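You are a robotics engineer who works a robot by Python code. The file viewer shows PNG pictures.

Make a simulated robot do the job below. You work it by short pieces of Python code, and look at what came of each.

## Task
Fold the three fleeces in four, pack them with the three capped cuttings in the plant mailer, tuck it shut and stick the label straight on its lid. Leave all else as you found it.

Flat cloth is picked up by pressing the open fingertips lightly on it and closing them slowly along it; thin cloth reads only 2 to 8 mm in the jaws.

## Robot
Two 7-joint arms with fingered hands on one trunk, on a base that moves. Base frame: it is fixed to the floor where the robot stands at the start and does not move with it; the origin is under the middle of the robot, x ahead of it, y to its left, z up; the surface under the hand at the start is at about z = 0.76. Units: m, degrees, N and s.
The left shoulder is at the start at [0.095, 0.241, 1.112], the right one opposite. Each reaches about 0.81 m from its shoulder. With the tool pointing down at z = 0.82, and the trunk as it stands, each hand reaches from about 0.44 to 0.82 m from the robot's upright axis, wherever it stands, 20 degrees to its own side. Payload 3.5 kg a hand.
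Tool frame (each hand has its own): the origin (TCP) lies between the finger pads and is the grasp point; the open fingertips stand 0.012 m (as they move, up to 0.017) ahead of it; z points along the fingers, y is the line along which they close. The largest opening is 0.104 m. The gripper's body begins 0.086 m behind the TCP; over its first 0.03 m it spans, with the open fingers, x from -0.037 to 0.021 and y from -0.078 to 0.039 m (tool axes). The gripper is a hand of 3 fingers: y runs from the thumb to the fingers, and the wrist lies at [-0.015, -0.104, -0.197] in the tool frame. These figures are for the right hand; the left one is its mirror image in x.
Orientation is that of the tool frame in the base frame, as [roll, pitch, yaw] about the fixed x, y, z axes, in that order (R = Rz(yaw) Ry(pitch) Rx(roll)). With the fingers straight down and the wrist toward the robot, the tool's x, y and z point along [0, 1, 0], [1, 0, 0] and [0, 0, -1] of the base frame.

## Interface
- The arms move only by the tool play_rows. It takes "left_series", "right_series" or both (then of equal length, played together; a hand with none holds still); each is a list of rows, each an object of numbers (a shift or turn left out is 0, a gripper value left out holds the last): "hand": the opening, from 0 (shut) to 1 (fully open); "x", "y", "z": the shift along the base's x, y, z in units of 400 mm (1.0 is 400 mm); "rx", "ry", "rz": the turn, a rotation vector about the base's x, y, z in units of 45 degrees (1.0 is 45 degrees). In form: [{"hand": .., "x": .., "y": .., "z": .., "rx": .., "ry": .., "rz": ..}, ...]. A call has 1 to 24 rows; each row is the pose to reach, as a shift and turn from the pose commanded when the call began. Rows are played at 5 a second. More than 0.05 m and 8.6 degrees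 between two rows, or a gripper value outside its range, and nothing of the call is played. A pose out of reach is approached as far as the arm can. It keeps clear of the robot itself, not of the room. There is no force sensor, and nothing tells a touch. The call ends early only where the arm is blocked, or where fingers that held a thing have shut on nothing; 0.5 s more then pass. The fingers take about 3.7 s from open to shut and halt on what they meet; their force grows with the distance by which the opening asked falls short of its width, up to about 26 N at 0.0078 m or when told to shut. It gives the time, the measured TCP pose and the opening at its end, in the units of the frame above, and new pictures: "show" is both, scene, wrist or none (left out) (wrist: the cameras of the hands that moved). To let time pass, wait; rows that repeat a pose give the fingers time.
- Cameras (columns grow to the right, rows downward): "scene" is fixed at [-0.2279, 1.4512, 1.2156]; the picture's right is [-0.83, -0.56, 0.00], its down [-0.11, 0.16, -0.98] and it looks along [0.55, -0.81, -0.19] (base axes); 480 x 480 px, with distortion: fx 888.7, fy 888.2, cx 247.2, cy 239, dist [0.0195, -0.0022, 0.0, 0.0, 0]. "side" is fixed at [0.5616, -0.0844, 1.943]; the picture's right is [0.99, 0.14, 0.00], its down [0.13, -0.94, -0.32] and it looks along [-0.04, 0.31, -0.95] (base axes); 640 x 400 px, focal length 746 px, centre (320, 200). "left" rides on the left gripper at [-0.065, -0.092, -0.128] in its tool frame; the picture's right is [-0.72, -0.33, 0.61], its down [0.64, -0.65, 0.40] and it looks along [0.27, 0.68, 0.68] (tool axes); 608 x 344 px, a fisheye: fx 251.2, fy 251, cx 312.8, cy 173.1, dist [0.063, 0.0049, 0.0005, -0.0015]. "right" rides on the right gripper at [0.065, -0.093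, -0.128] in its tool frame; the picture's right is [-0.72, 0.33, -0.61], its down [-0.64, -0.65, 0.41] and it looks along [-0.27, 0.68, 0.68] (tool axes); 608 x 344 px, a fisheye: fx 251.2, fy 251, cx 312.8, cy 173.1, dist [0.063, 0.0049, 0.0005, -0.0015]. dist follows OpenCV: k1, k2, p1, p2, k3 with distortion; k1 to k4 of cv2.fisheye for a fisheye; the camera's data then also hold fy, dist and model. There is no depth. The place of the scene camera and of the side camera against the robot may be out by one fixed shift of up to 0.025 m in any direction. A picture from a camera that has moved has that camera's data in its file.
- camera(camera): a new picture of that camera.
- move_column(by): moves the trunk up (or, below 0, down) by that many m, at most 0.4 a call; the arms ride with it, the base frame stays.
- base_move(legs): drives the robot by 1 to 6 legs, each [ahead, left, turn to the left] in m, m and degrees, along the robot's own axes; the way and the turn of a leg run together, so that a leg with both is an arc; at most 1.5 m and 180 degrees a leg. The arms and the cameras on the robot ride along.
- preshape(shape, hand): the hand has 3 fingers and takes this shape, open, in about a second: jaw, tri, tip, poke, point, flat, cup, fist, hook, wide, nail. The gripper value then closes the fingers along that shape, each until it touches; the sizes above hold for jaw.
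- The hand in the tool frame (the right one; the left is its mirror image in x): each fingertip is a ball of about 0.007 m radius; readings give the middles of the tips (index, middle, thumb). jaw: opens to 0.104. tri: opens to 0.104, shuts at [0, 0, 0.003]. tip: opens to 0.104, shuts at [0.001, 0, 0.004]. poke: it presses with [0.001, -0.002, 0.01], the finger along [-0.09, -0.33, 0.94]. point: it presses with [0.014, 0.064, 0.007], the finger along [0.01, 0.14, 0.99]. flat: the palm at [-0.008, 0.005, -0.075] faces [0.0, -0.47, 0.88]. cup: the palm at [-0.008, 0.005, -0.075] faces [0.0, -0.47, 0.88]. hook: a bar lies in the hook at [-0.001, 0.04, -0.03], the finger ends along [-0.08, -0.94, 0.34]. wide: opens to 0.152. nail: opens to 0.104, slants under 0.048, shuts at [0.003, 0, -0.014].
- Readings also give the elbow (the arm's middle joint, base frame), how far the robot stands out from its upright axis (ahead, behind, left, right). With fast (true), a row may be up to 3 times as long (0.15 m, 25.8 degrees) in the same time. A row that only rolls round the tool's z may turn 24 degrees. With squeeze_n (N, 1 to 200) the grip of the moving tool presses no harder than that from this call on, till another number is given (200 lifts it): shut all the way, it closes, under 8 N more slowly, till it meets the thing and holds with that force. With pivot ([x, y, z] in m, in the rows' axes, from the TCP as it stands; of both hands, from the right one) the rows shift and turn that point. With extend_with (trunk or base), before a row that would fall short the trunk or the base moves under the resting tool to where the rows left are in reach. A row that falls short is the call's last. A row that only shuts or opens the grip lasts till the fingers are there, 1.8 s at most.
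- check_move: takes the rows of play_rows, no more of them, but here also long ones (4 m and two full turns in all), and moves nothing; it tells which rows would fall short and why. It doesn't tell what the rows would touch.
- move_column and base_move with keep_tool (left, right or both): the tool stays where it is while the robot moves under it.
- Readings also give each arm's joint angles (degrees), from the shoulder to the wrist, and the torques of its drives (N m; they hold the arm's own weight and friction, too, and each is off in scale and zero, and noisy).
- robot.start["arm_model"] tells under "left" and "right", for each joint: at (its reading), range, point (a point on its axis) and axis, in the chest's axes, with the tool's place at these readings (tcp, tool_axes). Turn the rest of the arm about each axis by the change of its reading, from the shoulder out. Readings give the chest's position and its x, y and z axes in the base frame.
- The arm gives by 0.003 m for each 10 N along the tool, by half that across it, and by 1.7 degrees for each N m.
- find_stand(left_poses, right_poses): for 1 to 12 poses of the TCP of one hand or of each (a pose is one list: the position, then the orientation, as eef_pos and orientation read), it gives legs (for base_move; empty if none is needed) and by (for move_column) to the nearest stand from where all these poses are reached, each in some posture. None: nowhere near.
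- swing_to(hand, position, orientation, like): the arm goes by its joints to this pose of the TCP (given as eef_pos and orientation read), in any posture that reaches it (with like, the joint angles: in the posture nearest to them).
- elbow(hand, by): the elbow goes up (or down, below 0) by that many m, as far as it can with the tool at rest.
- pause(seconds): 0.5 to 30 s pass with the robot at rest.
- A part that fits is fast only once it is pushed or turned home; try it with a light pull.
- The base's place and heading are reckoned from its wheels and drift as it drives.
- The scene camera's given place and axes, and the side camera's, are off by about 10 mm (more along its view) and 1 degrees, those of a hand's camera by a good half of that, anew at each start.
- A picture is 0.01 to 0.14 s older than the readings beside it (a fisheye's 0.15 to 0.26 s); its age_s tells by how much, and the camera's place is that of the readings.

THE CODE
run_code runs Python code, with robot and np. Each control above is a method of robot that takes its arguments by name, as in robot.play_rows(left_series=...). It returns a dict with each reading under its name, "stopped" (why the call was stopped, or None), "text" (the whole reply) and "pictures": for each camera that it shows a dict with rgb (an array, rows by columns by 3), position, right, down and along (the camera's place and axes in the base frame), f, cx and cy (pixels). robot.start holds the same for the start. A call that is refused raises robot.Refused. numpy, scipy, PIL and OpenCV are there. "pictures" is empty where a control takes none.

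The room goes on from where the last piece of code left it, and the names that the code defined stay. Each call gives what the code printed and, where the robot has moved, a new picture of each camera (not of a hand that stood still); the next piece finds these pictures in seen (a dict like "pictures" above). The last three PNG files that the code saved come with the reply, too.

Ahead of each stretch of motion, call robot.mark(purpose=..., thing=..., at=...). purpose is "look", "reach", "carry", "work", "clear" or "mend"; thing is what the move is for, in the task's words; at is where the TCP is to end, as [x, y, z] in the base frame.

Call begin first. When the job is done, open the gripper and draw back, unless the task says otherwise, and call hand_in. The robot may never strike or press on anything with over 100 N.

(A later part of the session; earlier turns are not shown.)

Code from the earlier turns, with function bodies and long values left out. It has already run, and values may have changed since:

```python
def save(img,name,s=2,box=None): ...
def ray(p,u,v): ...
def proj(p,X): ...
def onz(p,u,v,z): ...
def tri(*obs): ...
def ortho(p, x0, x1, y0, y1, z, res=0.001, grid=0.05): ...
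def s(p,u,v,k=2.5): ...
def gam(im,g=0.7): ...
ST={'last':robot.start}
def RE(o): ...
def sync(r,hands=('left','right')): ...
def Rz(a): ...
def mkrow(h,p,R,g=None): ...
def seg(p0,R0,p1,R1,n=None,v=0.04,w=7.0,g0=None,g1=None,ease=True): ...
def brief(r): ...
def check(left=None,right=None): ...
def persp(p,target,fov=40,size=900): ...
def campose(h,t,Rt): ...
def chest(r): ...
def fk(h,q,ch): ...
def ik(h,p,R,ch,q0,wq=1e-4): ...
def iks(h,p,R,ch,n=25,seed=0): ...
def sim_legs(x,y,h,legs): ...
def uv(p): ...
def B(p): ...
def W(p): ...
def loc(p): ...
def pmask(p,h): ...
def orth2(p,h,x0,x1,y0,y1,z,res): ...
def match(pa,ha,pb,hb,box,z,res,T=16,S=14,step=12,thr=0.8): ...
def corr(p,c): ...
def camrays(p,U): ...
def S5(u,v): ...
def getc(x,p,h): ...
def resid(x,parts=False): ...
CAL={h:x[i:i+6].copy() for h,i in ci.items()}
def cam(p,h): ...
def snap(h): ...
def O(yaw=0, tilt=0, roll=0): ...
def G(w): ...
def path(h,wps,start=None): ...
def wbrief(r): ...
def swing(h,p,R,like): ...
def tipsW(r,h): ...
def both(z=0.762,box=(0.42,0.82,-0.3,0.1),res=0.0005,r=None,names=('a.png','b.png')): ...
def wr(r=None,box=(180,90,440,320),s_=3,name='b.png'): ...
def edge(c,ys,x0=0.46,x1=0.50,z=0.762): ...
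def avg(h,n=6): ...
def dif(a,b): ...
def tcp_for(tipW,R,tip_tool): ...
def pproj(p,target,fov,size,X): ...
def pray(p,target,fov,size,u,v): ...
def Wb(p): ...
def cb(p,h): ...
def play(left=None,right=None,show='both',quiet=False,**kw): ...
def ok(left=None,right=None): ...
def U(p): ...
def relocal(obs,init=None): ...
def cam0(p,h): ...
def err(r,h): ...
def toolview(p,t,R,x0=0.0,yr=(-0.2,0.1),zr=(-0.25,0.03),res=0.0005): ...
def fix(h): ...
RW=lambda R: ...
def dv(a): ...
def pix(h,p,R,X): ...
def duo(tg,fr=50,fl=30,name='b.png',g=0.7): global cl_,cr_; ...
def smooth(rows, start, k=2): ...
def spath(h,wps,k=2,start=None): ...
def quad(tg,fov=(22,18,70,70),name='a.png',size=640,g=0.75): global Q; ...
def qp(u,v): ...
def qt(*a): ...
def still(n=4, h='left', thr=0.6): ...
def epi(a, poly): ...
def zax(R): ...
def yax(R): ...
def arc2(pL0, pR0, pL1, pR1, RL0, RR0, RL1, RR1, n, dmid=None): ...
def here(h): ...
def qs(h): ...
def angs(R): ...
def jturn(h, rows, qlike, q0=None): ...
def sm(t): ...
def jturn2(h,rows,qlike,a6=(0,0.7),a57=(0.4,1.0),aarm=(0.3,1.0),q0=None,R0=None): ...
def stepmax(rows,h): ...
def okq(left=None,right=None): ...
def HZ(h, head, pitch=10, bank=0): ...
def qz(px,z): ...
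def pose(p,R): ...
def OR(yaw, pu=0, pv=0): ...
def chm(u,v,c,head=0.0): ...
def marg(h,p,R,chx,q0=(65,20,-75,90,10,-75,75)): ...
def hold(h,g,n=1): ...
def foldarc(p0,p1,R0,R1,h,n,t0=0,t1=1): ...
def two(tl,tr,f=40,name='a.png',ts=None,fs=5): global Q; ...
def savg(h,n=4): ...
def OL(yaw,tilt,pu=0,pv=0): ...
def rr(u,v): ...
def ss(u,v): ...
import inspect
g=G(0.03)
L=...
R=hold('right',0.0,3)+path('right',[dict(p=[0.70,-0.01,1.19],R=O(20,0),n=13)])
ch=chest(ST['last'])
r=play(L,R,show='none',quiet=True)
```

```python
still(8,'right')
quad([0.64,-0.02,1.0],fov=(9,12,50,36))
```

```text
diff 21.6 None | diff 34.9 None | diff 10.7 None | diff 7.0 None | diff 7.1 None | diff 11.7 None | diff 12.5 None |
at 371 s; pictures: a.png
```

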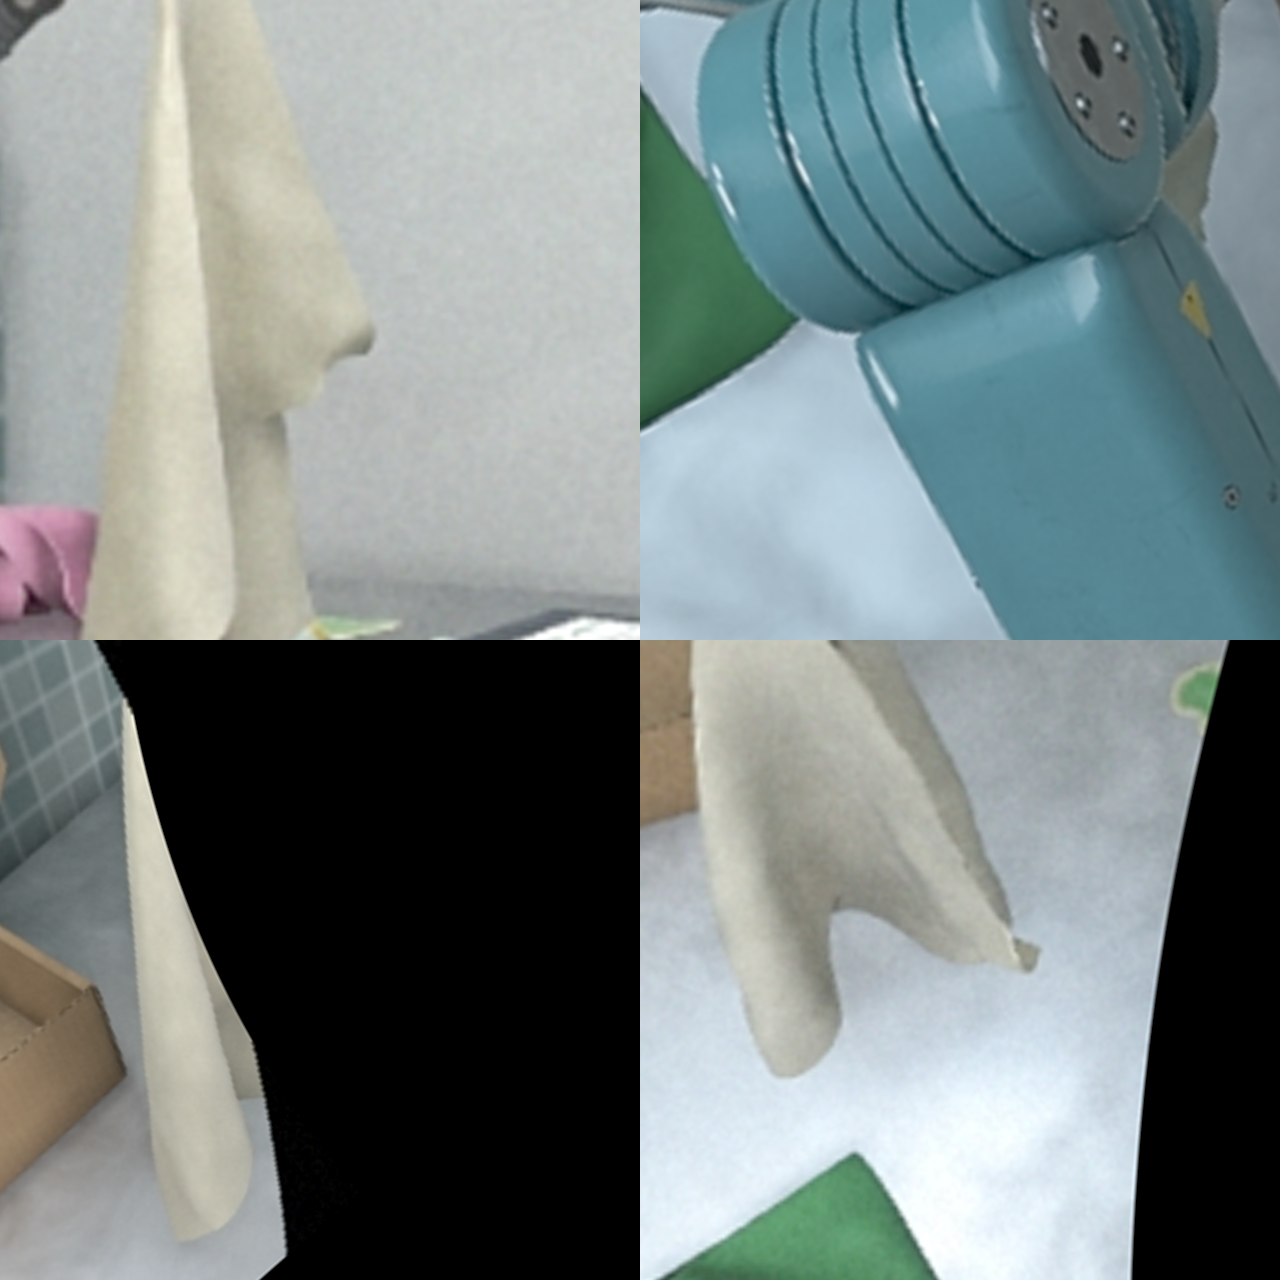

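```python
print(qt((370,345),(1028,970)))
print(qt((303,405),(965,962)))
print(qt((240,415),(880,918)))
print(qt((285,150),(930,800)))
print(qs('left'),qs('right'))
quad([0.62,-0.04,1.0],fov=(4.5,12,50,16))
```

```text
(array([ 0.6263, -0.0399,  0.988 ]), [0.0002, 0.0002])
(array([ 0.6465, -0.0246,  0.9649]), [0.002, 0.002])
(array([ 0.6727, -0.0079,  0.9631]), [0.0038, 0.0038])
(array([ 0.6649, -0.031 ,  1.0664]), [0.0062, 0.0062])
[ 148.8   66.7 -104.1  142.8   65.1  -79.4   95.8] [ 120.4   20.8  -63.3   98.4   80.8 -101.1   56.9]
at 371 s; pictures: a.png
```

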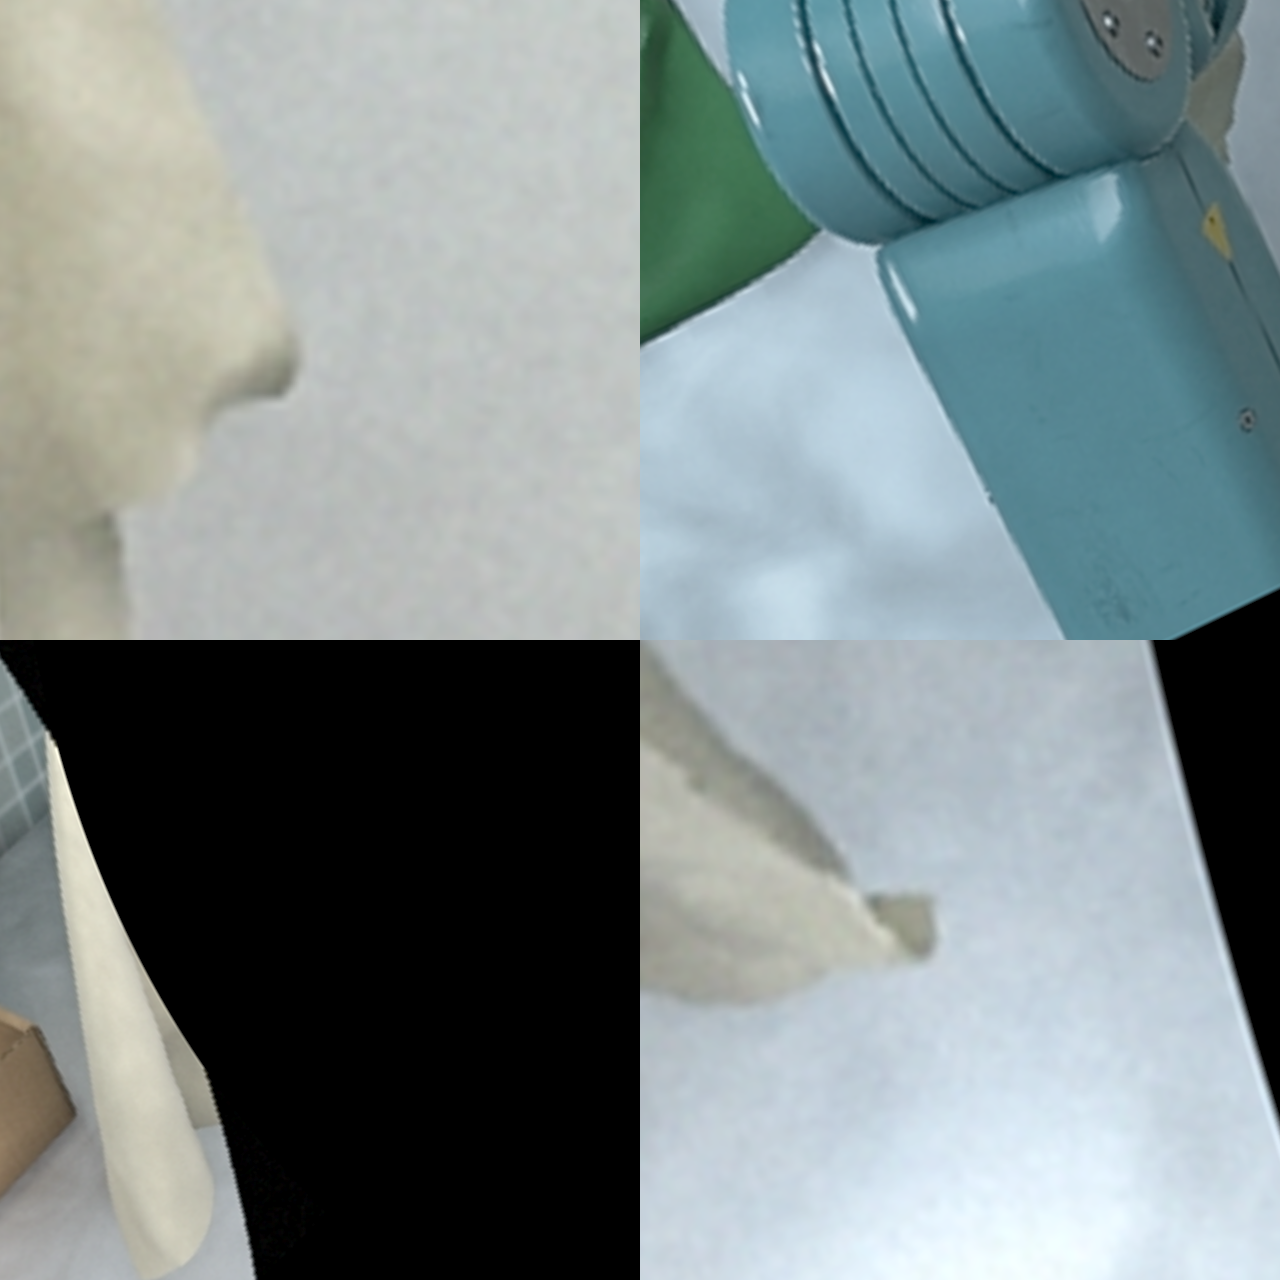

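```python
ch=chest(ST['last'])
for Rr in (O(-35,0),OL(-35,0,0,10),OL(-35,0,6,9)):
    q,e=ik('right',B(np.array([0.755,0.02,1.19])),Rr,ch,qs('right')); print(np.round(q),round(e,4))
for hd in (-10,-20,-30):
    q,e=ik('left',B(np.array([0.70,0.06,0.99])),HZ('left',hd,25),ch,np.array([55.8,-1.5,-73.4,111.5,-35.2,-104.9,145.1])); print(hd,np.round(q),round(e,4),np.round(W(fk('left',q,ch)[2][3]),2),np.round(W(fk('left',q,ch)[2][5]),2))
R=path('right',[dict(p=[0.755,0.02,1.19],R=OL(-35,0,0,5),n=15)])
L=spath('left',[dict(p=[0.655,0.17,1.06],R=HZ('left',-55,45),n=7),dict(p=[0.645,0.085,1.01],R=HZ('left',-22,25),n=7)])
print(len(L),len(R),stepmax(L,'left'),stepmax(R,'right'),okq(L,R))
```

```text
[ 132.   -2.  -83.   65.   78. -115.   94.] 0.0
[ 126.    3.  -73.   71.   74. -115.   99.] 0.0
[ 126.    4.  -73.   78.   71. -115.  104.] 0.0
-10 [  36.  -10.  -59.  119.  -64. -115.  120.] 0.0 [0.44 0.19 0.87] [ 0.5  -0.01  1.06]
-20 [  40.   -1.  -62.  127.  -50. -115.  122.] 0.0 [0.46 0.23 0.88] [0.49 0.03 1.06]
-30 [  48.   10.  -66.  133.  -33. -115.  129.] 0.0 [0.49 0.29 0.9 ] [0.49 0.06 1.06]
14 15 (5.6, np.float64(0.017)) (4.6, np.float64(0.005)) (False, 'left hand would fall short: row 2, 3, 4, 5, 6, 7, 8, 9, 10, 11, 12, 13, 14, 15 (row 2: joint 4 at its end (1 is at the shoulder); short by 0.016 m and 5.0 degrees; the la')
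at 371 s; pictures: scene, side
```

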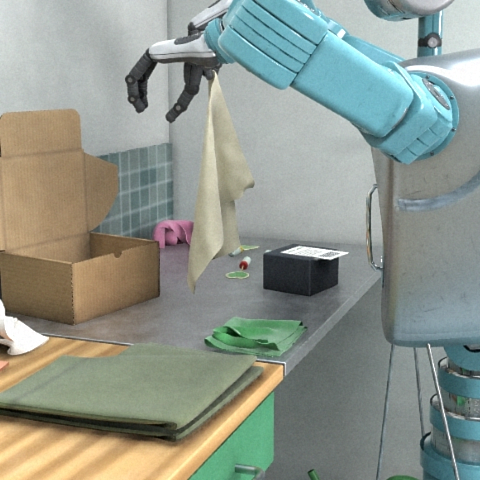

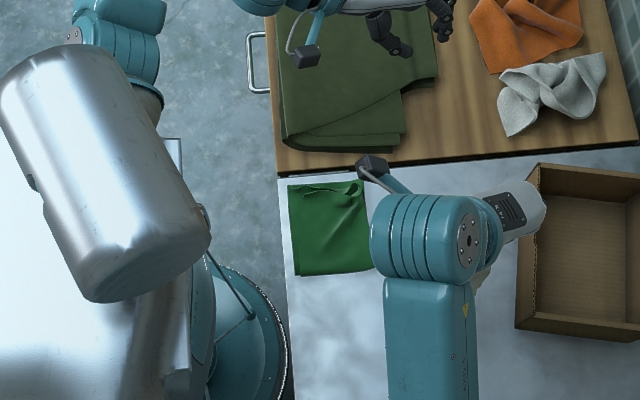

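```python
shL=fk('left',qs('left'),ch)[2][1]
def wd(rows,h='left'):
    sh=fk(h,qs(h),chest(ST['last']))[2][1]; wt=np.array([0.015 if h=='left' else -0.015,-0.104,-0.197])
    return np.round([np.linalg.norm(p+Rr.apply(wt)-sh) for p,Rr,g in rows],3)
print(wd(hold('left',0)))
R=path('right',[dict(p=[0.76,-0.02,1.195],R=OL(-35,0,0,5),n=15)])
L=spath('left',[dict(p=[0.695,0.16,1.07],R=OL(5,0,42,-32),n=7),dict(p=[0.655,0.045,1.015],R=HZ('left',-22,25),n=8)])
print(wd(L)); print(len(L),len(R),stepmax(L,'left'),stepmax(R,'right'),okq(L,R))
print(np.round([W(x[0]) for x in L[::2]],3))
```

```text
[0.243]
[0.23  0.218 0.207 0.199 0.193 0.191 0.191 0.194 0.2   0.209 0.222 0.236
 0.253 0.27  0.288]
15 15 (6.1, np.float64(0.017)) (4.6, np.float64(0.005)) (False, 'left hand would fall short: row 1, 2, 3, 4, 5, 6, 7, 8, 9, 10, 11, 12, 13, 14, 15 (row 1: joint 4 at its end (1 is at the shoulder); short by 0.008 m and 2.0 degrees; the')
[[0.682 0.237 1.13 ]
 [0.686 0.211 1.11 ]
 [0.691 0.186 1.09 ]
 [0.692 0.159 1.071]
 [0.685 0.131 1.056]
 [0.675 0.102 1.042]
 [0.665 0.074 1.029]
 [0.655 0.045 1.015]]
at 371 s; pictures: scene, side
```

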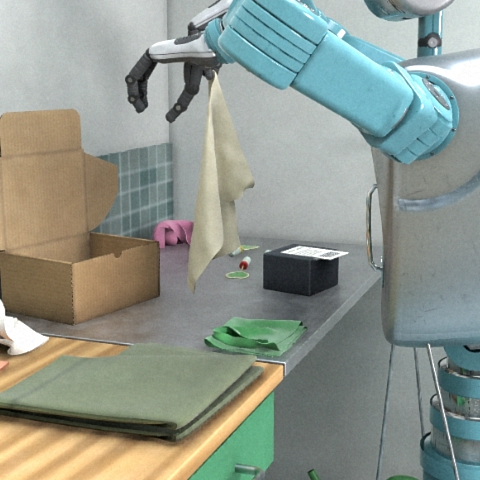

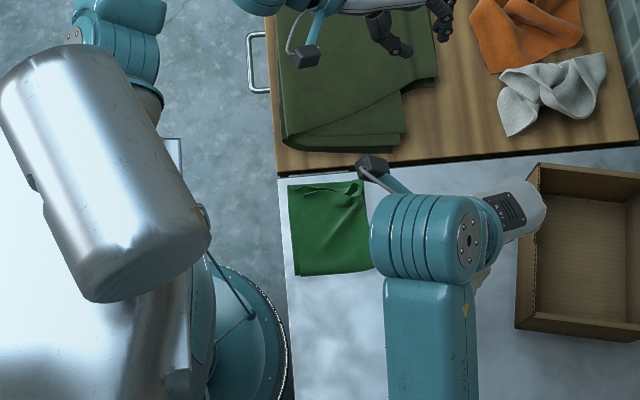

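```python
def pushout(rows,h,dmin=0.255,soft=0.012):
    sh=fk(h,qs(h),chest(ST['last']))[2][1]; wt=np.array([0.015 if h=='left' else -0.015,-0.104,-0.197]); out=[]
    for p,Rr,g in rows:
        d=p+Rr.apply(wt)-sh; l=np.linalg.norm(d); e=soft*np.log1p(np.exp((dmin-l)/soft))
        out.append((p+d/l*(e if e>0.001 else 0),Rr,g))
    return out
L=pushout(spath('left',[dict(p=[0.695,0.17,1.07],R=OL(12,0,44,-30),n=7),dict(p=[0.655,0.045,1.015],R=HZ('left',-22,25),n=8)]),'left')
print(wd(L)); print(len(L),len(R),stepmax(L,'left'),stepmax(R,'right'),okq(L,R))
print(np.round([W(x[0]) for x in L[::2]],3))
```

```text
[0.256 0.256 0.255 0.255 0.255 0.255 0.255 0.255 0.255 0.255 0.256 0.258
 0.263 0.274 0.288]
15 15 (5.4, np.float64(0.028)) (4.6, np.float64(0.005)) (False, "left hand would fall short: row 14, 15 (row 14: the arm would meet the robot's body; short by 0.017 m and 6.0 degrees; the last pose is in reach with the trunk moved by 0")
[[0.705 0.238 1.144]
 [0.731 0.211 1.129]
 [0.75  0.179 1.104]
 [0.752 0.145 1.073]
 [0.729 0.11  1.052]
 [0.697 0.085 1.039]
 [0.67  0.069 1.027]
 [0.655 0.045 1.015]]
at 371 s; pictures: scene, side
```

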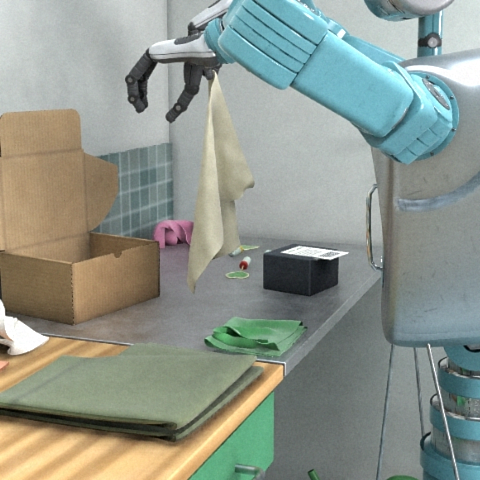

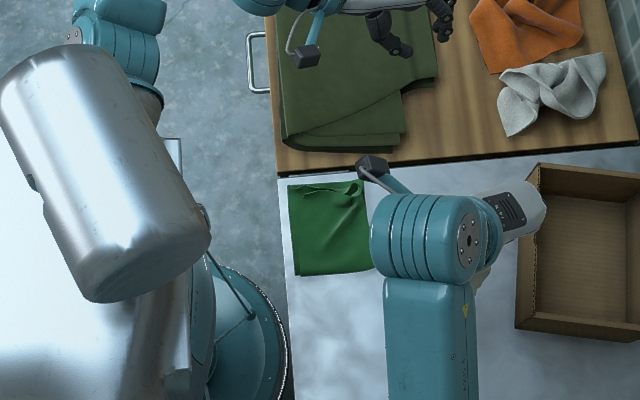

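```python
R=path('right',[dict(p=[0.78,0.0,1.195],R=OL(-42,0,0,6),n=15)])
L=pushout(spath('left',[dict(p=[0.70,0.185,1.07],R=OL(10,0,44,-30),n=7,g1=G(0.035)),dict(p=[0.678,0.075,1.015],R=HZ('left',-30,25),n=8,g1=G(0.04))]),'left',0.25,0.008)
print(wd(L)); print(len(L),len(R),stepmax(L,'left'),stepmax(R,'right'),okq(L,R))
print(np.round([W(x[0]) for x in L[::2]],3))
```

```text
[0.251 0.25  0.25  0.25  0.25  0.25  0.25  0.25  0.25  0.25  0.25  0.25
 0.251 0.252 0.257]
15 15 (5.1, np.float64(0.022)) (5.2, np.float64(0.007)) (True, '')
[[0.7   0.241 1.141]
 [0.728 0.219 1.127]
 [0.749 0.195 1.102]
 [0.755 0.168 1.072]
 [0.742 0.135 1.052]
 [0.721 0.108 1.038]
 [0.699 0.089 1.025]
 [0.681 0.072 1.014]]
at 371 s; pictures: scene, side
```

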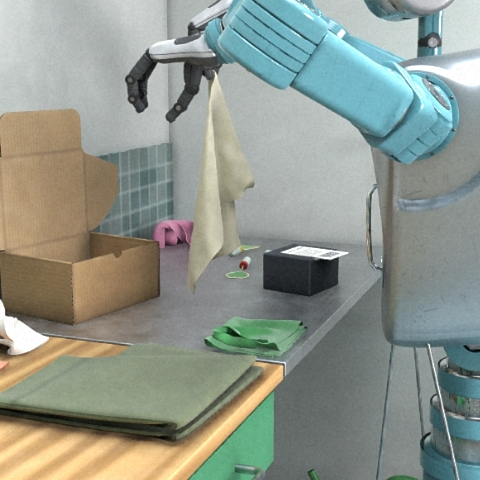

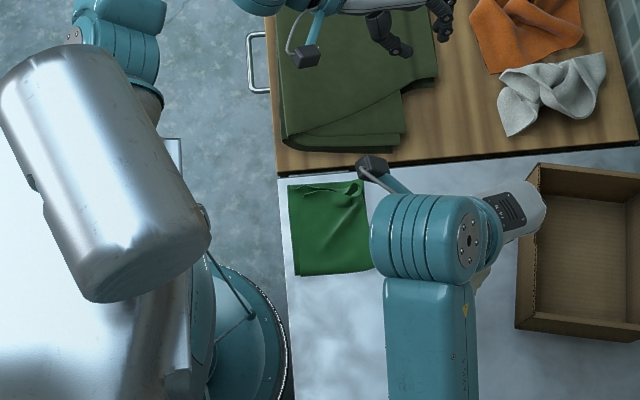

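```python
L2=hold('left',G(0.03),2)+L
robot.mark(purpose='reach',thing='beige fleece',at=list(L2[-1][0]))
r=play(L2,R,show='none',quiet=True); wbrief(r)
still(10,'left')
quad([0.72,0.05,1.0],fov=(12,14,70,45))
```

```text
left W [0.681  0.0715 1.0128] err [ 0.0003 -0.0003 -0.0014] w 0.039 tips [[-0.0061, 0.0276, 0.0033], [0.0122, 0.0271, 0.0042], [-0.0007, -0.0289, 0.0033]] tq [6.97, -3.89, 1.5, 3.15, -0.51, 0.62, 0.01] elb [0.43 0.24 0.86]
  right W [ 0.7801 -0.      1.1939] err [ 0.0001  0.     -0.0011] w 0.0 tips [[0.0075, 0.002, 0.0044], [-0.011, 0.0007, 0.0039], [-0.0009, -0.0036, 0.0029]] tq [11.95, 3.29, 4.24, -1.96, -0.47, 0.03, 0.11] elb [ 0.55 -0.19  1.31]
diff 43.5 None | diff 47.2 None | diff 61.9 None | diff 46.5 None | diff 26.3 None | diff 7.3 None | diff 6.7 None | diff 6.7 None | diff 2.0 None |
at 378 s; pictures: scene, right, left, side, a.png
```

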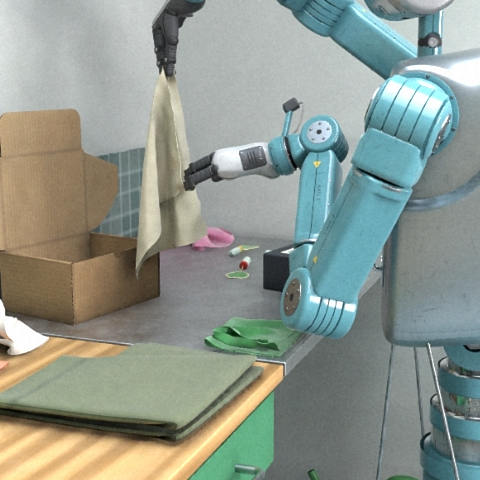

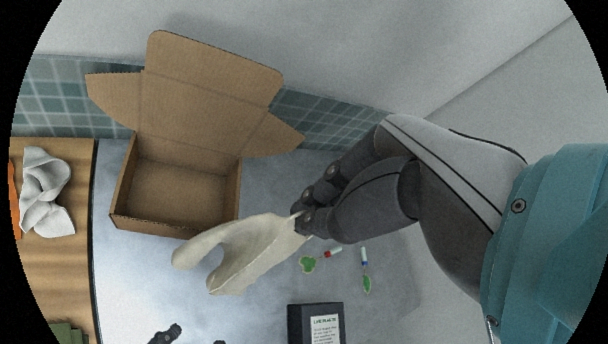

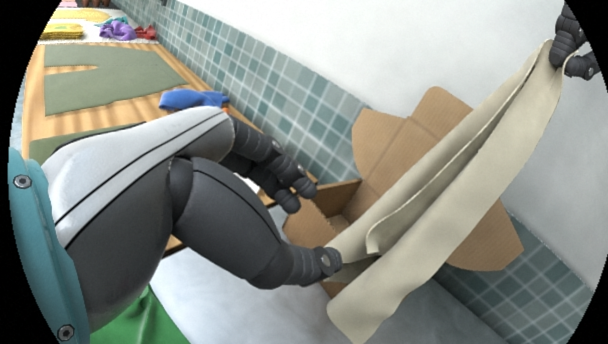

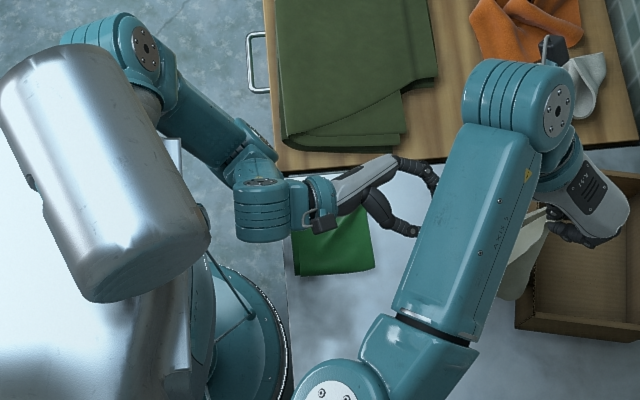

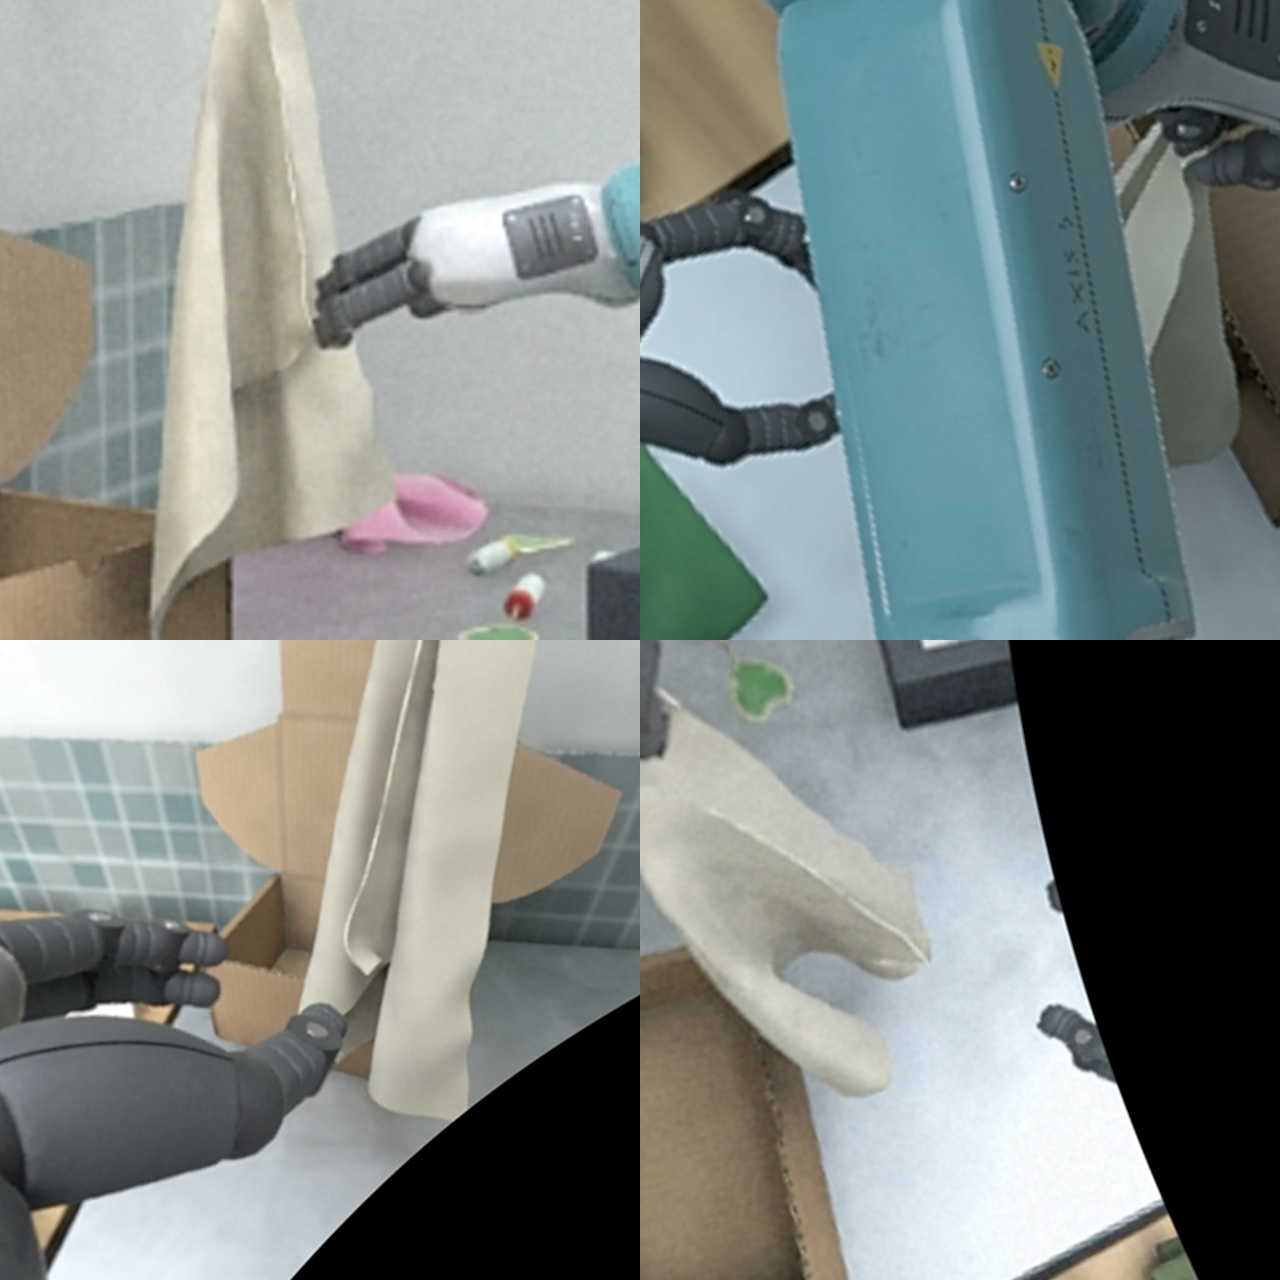

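```python
print(qt((368,972),(925,958)), qt((347,930),(929,962)), qt((315,325),(929,962)))
print('B',qt((392,498),(467,1115)))
quad([0.735,0.04,1.0],fov=(5,14,26,18))
```

```text
(array([0.7333, 0.0334, 0.9823]), [0.0056, 0.0056]) (array([0.7335, 0.0423, 1.0064]), [0.0035, 0.0035]) (array([0.7295, 0.0424, 0.9953]), [0.0033, 0.0033])
B (array([ 0.7174, -0.0347,  0.8938]), [0.0028, 0.0028])
at 378 s; pictures: a.png
```

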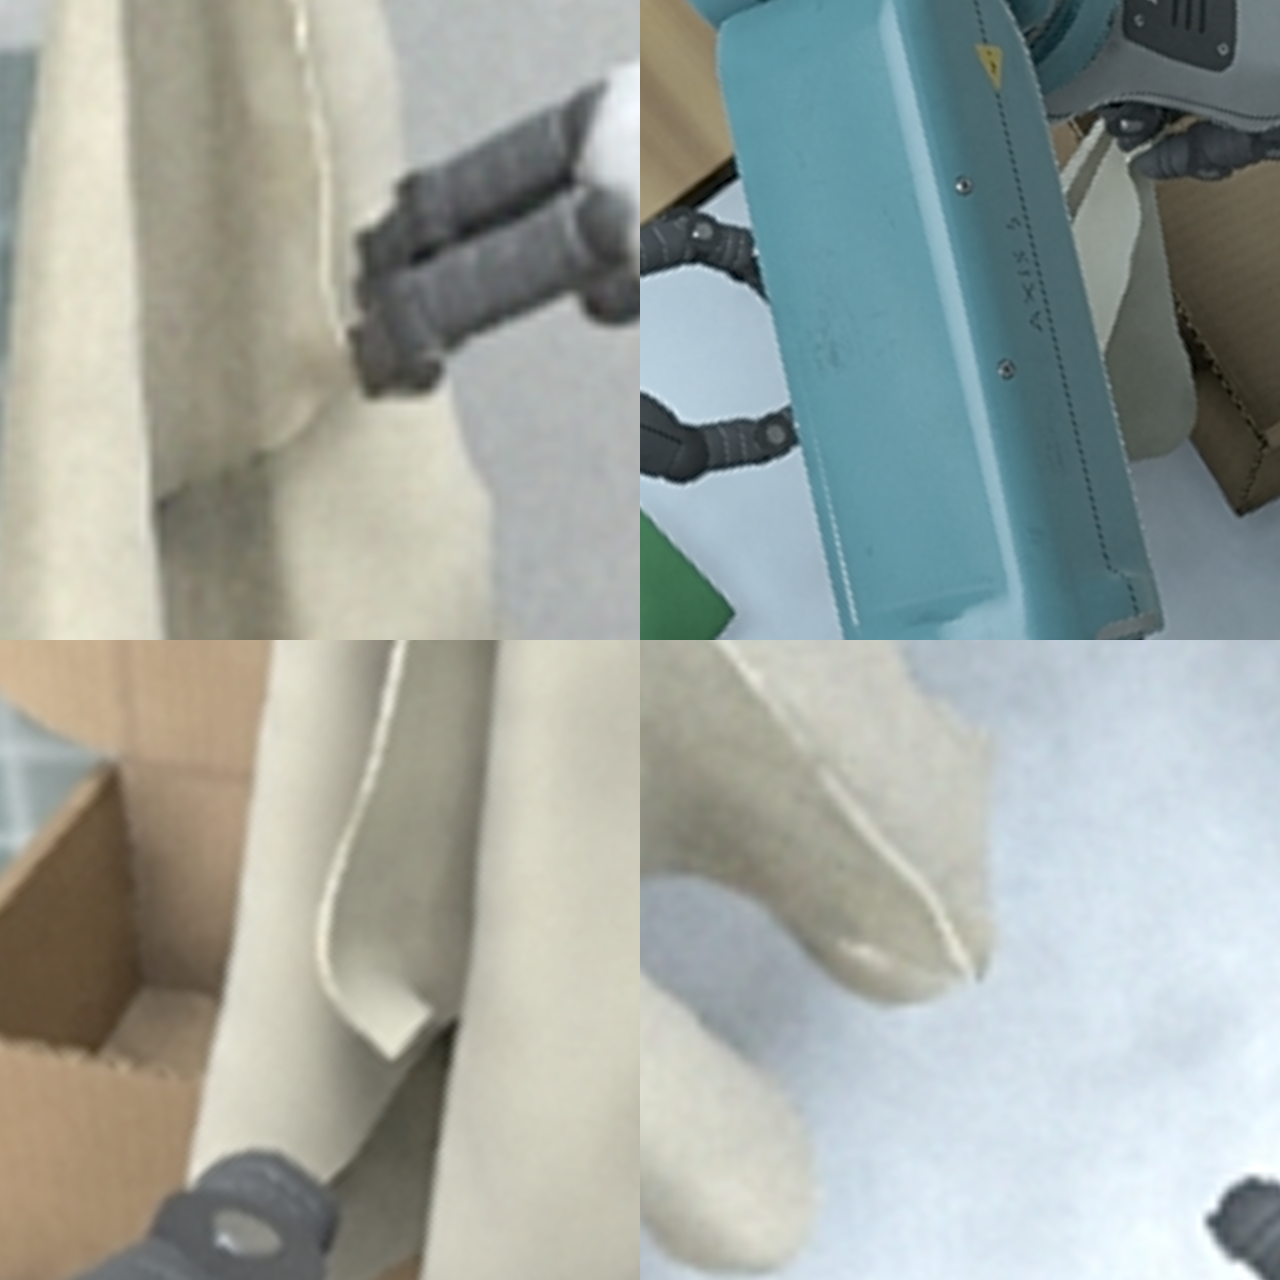

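```python
print('tip',qt((392,1055),(975,978)), qt((432,1015),(975,978)))
print('hem',qt((323,930),(925,895)), qt((322,280),(323,930)), qt((300,30),(390,690)))
print('bot',qt((270,455),(900,1000)), qt((160,500),(790,925)))
quad([0.74,0.02,0.93],fov=(8,14,45,22))
```

```text
tip (array([0.7328, 0.0343, 0.9816]), [0.0061, 0.0061]) (array([0.7331, 0.0319, 0.989 ]), [0.0097, 0.0097])
hem (array([0.7378, 0.0343, 1.0054]), [0.0054, 0.0054]) (array([0.7339, 0.0396, 1.0076]), [0.0011, 0.0011]) (array([0.7393, 0.0314, 1.0529]), [0.0092, 0.0092])
bot (array([0.7465, 0.0398, 0.9699]), [0.0002, 0.0002]) (array([0.772 , 0.0223, 0.9564]), [0.0085, 0.0085])
at 378 s; pictures: a.png
```

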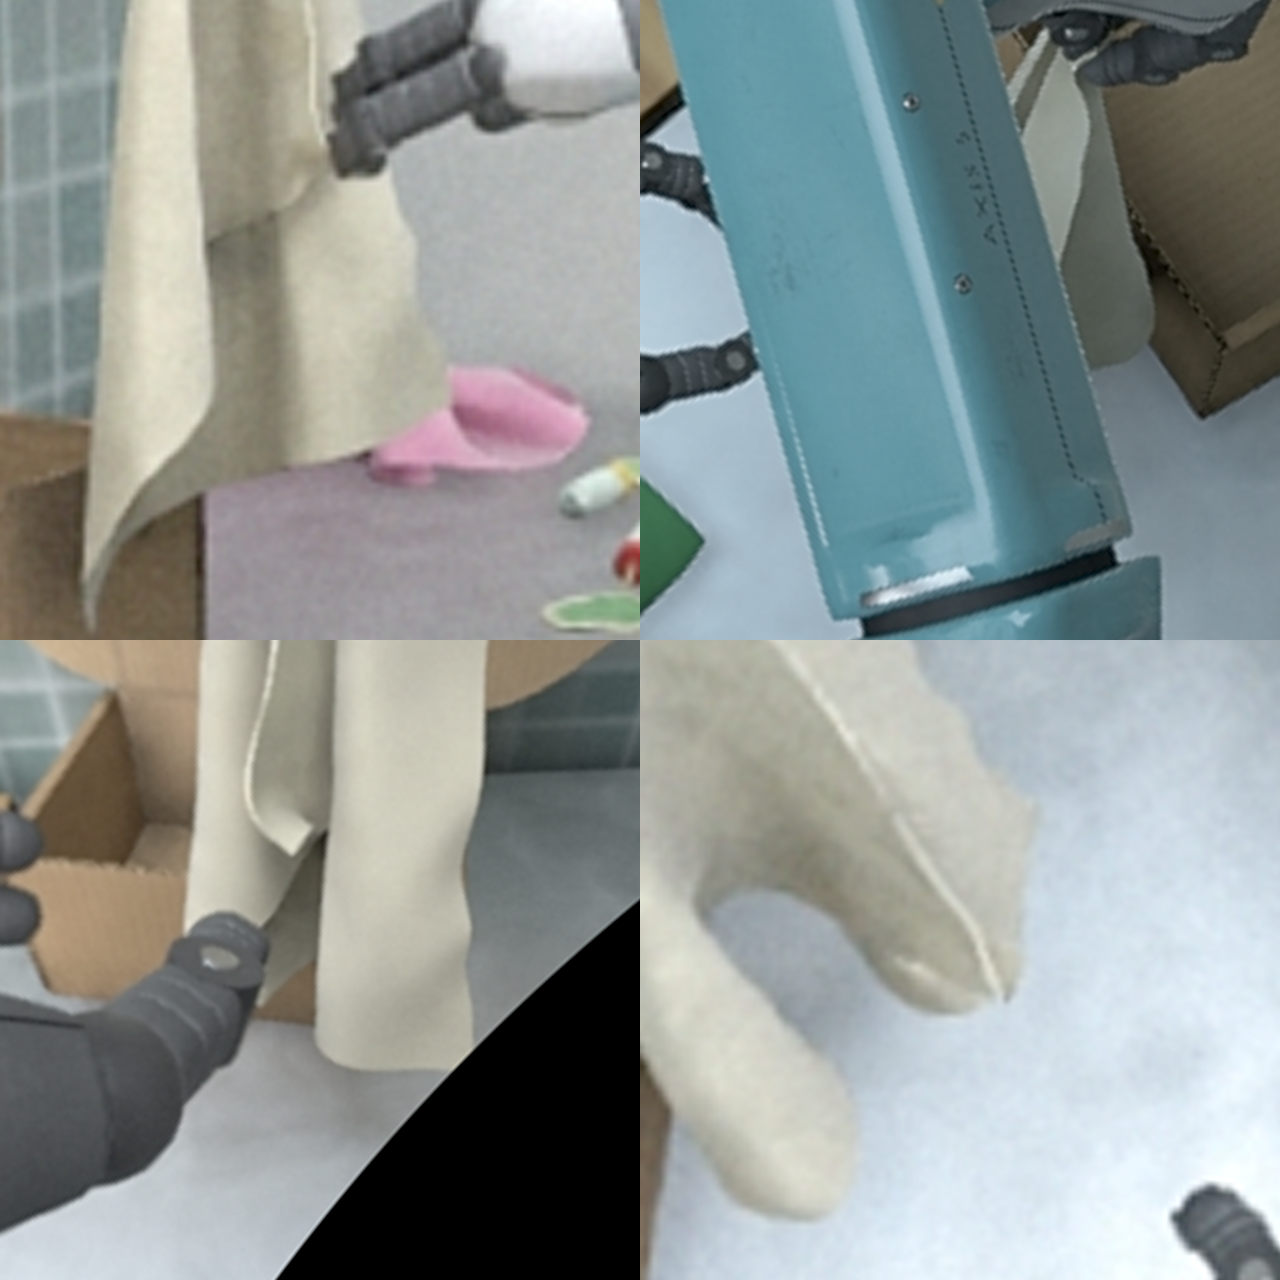

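```python
print('pleat',qt((322,1040),(1010,965)), qt((322,1040),(290,463)), qt((340,1062),(330,460)))
print('tip',qt((293,855),(332,168)), qt((315,826),(300,200)), qt((325,828),(275,212)))
cam=snap('left'); T=tipsW(ST['last'],'left'); print(T)
for t in T: print(pproj)
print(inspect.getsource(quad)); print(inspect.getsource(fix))
```

```text
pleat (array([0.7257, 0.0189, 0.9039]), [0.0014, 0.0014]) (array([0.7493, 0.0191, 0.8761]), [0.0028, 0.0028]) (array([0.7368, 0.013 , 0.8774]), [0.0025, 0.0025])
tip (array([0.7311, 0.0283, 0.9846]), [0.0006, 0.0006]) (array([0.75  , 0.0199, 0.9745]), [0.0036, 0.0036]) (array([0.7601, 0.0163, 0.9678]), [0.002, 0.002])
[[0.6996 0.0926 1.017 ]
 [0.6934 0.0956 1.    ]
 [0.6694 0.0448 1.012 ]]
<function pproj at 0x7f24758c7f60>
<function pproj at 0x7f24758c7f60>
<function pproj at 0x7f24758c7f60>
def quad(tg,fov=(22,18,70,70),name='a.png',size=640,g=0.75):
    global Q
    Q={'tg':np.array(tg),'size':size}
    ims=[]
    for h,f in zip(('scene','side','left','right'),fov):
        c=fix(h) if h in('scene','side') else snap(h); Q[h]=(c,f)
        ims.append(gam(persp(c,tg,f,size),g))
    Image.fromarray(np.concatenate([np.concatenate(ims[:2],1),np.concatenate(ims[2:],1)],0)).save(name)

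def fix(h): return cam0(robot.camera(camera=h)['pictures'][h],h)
at 378 s; pictures: none, as the robot has not moved
```

```python
L=spath('left',[dict(p=[0.705,0.045,1.006],R=HZ('left',-19,24),n=4,g0=G(0.039),g1=G(0.026)),dict(p=[0.745,0.037,0.999],n=5,g1=G(0.026))])
print(okq(L,None))
robot.mark(purpose='reach',thing='beige fleece',at=list(L[-1][0]))
r=play(L,None,show='none',quiet=True); wbrief(r)
still(3,'left')
quad([0.745,0.037,0.998],fov=(6,14,36,20))
```

```text
(True, '')
  left W [0.7459 0.0371 0.9977] err [ 0.0009  0.0003 -0.0013] w 0.0269 tips [[-0.0059, 0.0204, 0.0038], [0.0108, 0.0196, 0.0048], [0.0004, -0.0209, 0.0031]] tq [10.19, -3.68, 2.93, 3.89, -0.64, 0.57, -0.01] elb [0.5  0.23 0.9 ]
  right W [0.7805 0.0001 1.1937] err [ 0.0004  0.0002 -0.0013] w 0.0 tips [[0.0075, 0.002, 0.0044], [-0.011, 0.0007, 0.0039], [-0.0009, -0.0036, 0.0029]] tq [12.02, 2.96, 4.02, -2.17, -0.38, 0.0, 0.05] elb [ 0.55 -0.19  1.31]
diff 41.4 None | diff 15.9 None | Traceback (most recent call last):
  File "code173", line 6, in <module>
    quad([0.745,0.037,0.998],fov=(6,14,36,20))
    ~~~~^^^^^^^^^^^^^^^^^^^^^^^^^^^^^^^^^^^^^^
  File "code70", line 26, in quad
    c=fix(h) if h in('scene','side') else snap(h); Q[h]=(c,f)
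                                          ~~~~^^^
  File "code18", line 8, in snap
    def snap(h): return cam(robot.camera(camera=h)['pictures'][h],h)
                        ~~~^^^^^^^^^^^^^^^^^^^^^^^^^^^^^^^^^^^^^^^^^
TypeError: 'dict' object is not callable
at 381 s; pictures: scene, left, side
```

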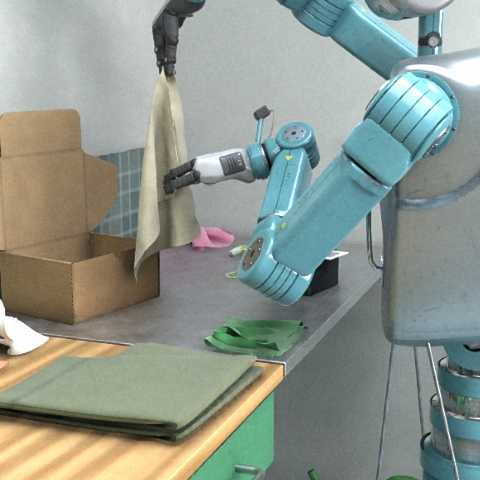

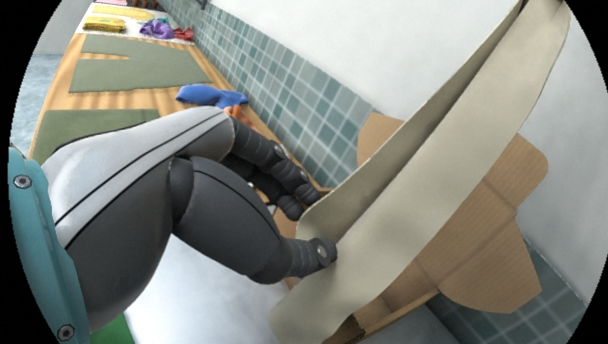

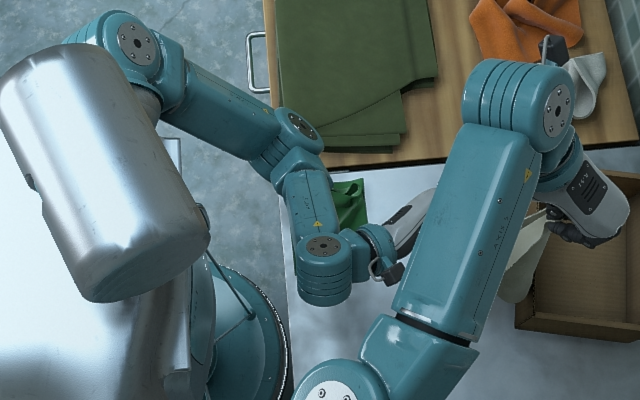

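```python
import linecache,re
hits=[]
for k,v in list(linecache.cache.items()):
    if k.startswith('code') and len(v)>2:
        src=''.join(v[2])
        if re.search(r'^def cam\(',src,re.M) or re.search(r'^cam0\s*=|^def cam0',src,re.M): hits.append(k)
print(hits)
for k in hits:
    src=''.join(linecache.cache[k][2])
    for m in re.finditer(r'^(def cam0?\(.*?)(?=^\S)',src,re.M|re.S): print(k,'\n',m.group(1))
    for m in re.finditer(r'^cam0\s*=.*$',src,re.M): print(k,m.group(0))
```

```text
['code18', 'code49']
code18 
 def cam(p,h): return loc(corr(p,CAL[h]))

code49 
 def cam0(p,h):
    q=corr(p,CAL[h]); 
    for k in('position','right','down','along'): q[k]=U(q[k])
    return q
at 381 s; pictures: none, as the robot has not moved
```

```python
def cam(p,h): return loc(corr(p,CAL[h]))
still(3,'left')
quad([0.745,0.037,0.998],fov=(6,14,36,20))
```

```text
diff 10.1 None | diff 27.2 None |
at 381 s; pictures: a.png
```

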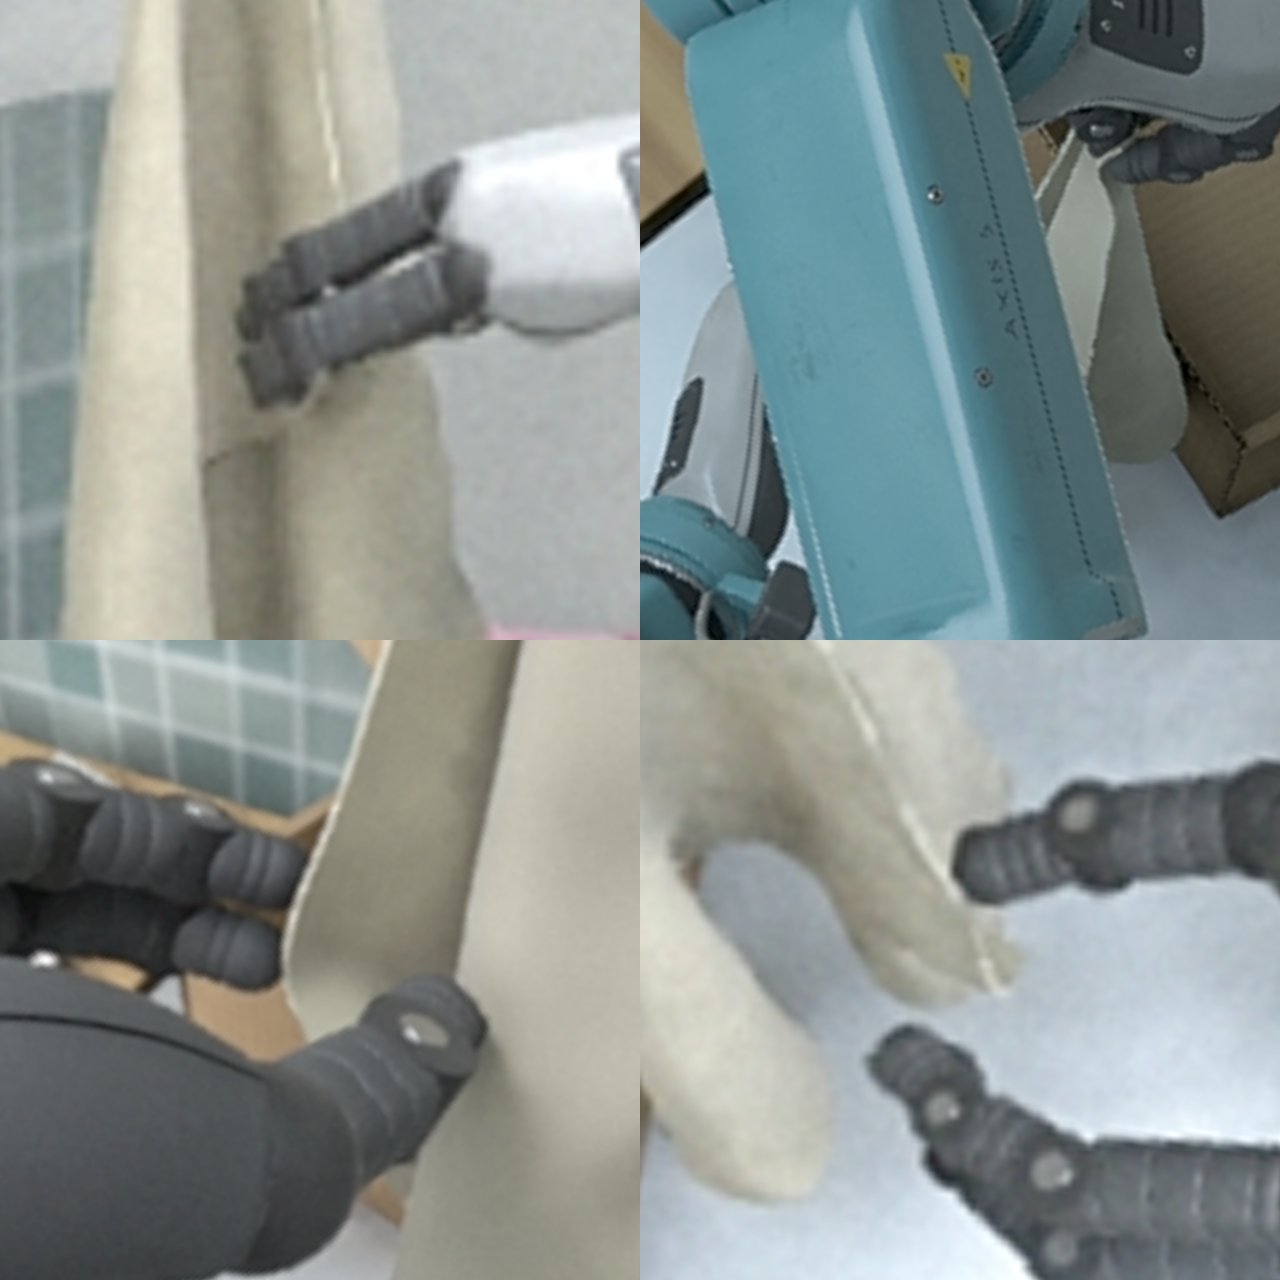

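```python
L=path('left',[dict(p=[0.7455,0.039,0.999],n=2,g0=G(0.026),g1=G(0.015)),dict(p=[0.749,0.039,0.999],n=1,g1=G(0.013))])
L+=[(L[-1][0],L[-1][1],0.0)]*2
r=play(L,None,show='none',quiet=True,squeeze_n=15); wbrief(r)
quad([0.745,0.037,0.998],fov=(6,14,36,20))
```

```text
left W [0.7492 0.0389 0.9975] err [ 0.0002 -0.0001 -0.0015] w 0.0 tips [[-0.0068, 0.0023, 0.0042], [0.0111, -0.0029, 0.0044], [0.0011, -0.009, 0.0043]] tq [10.31, -3.57, 2.9, 3.64, -0.76, 0.4, -0.02] elb [0.5  0.23 0.91]
  right W [0.7803 0.0001 1.1938] err [ 0.0002  0.0001 -0.0012] w 0.0 tips [[0.0075, 0.002, 0.0044], [-0.011, 0.0007, 0.0039], [-0.0009, -0.0036, 0.0029]] tq [12.28, 2.7, 3.87, -1.9, -0.4, -0.02, 0.08] elb [ 0.55 -0.19  1.31]
at 385 s; pictures: scene, left, side, a.png
```

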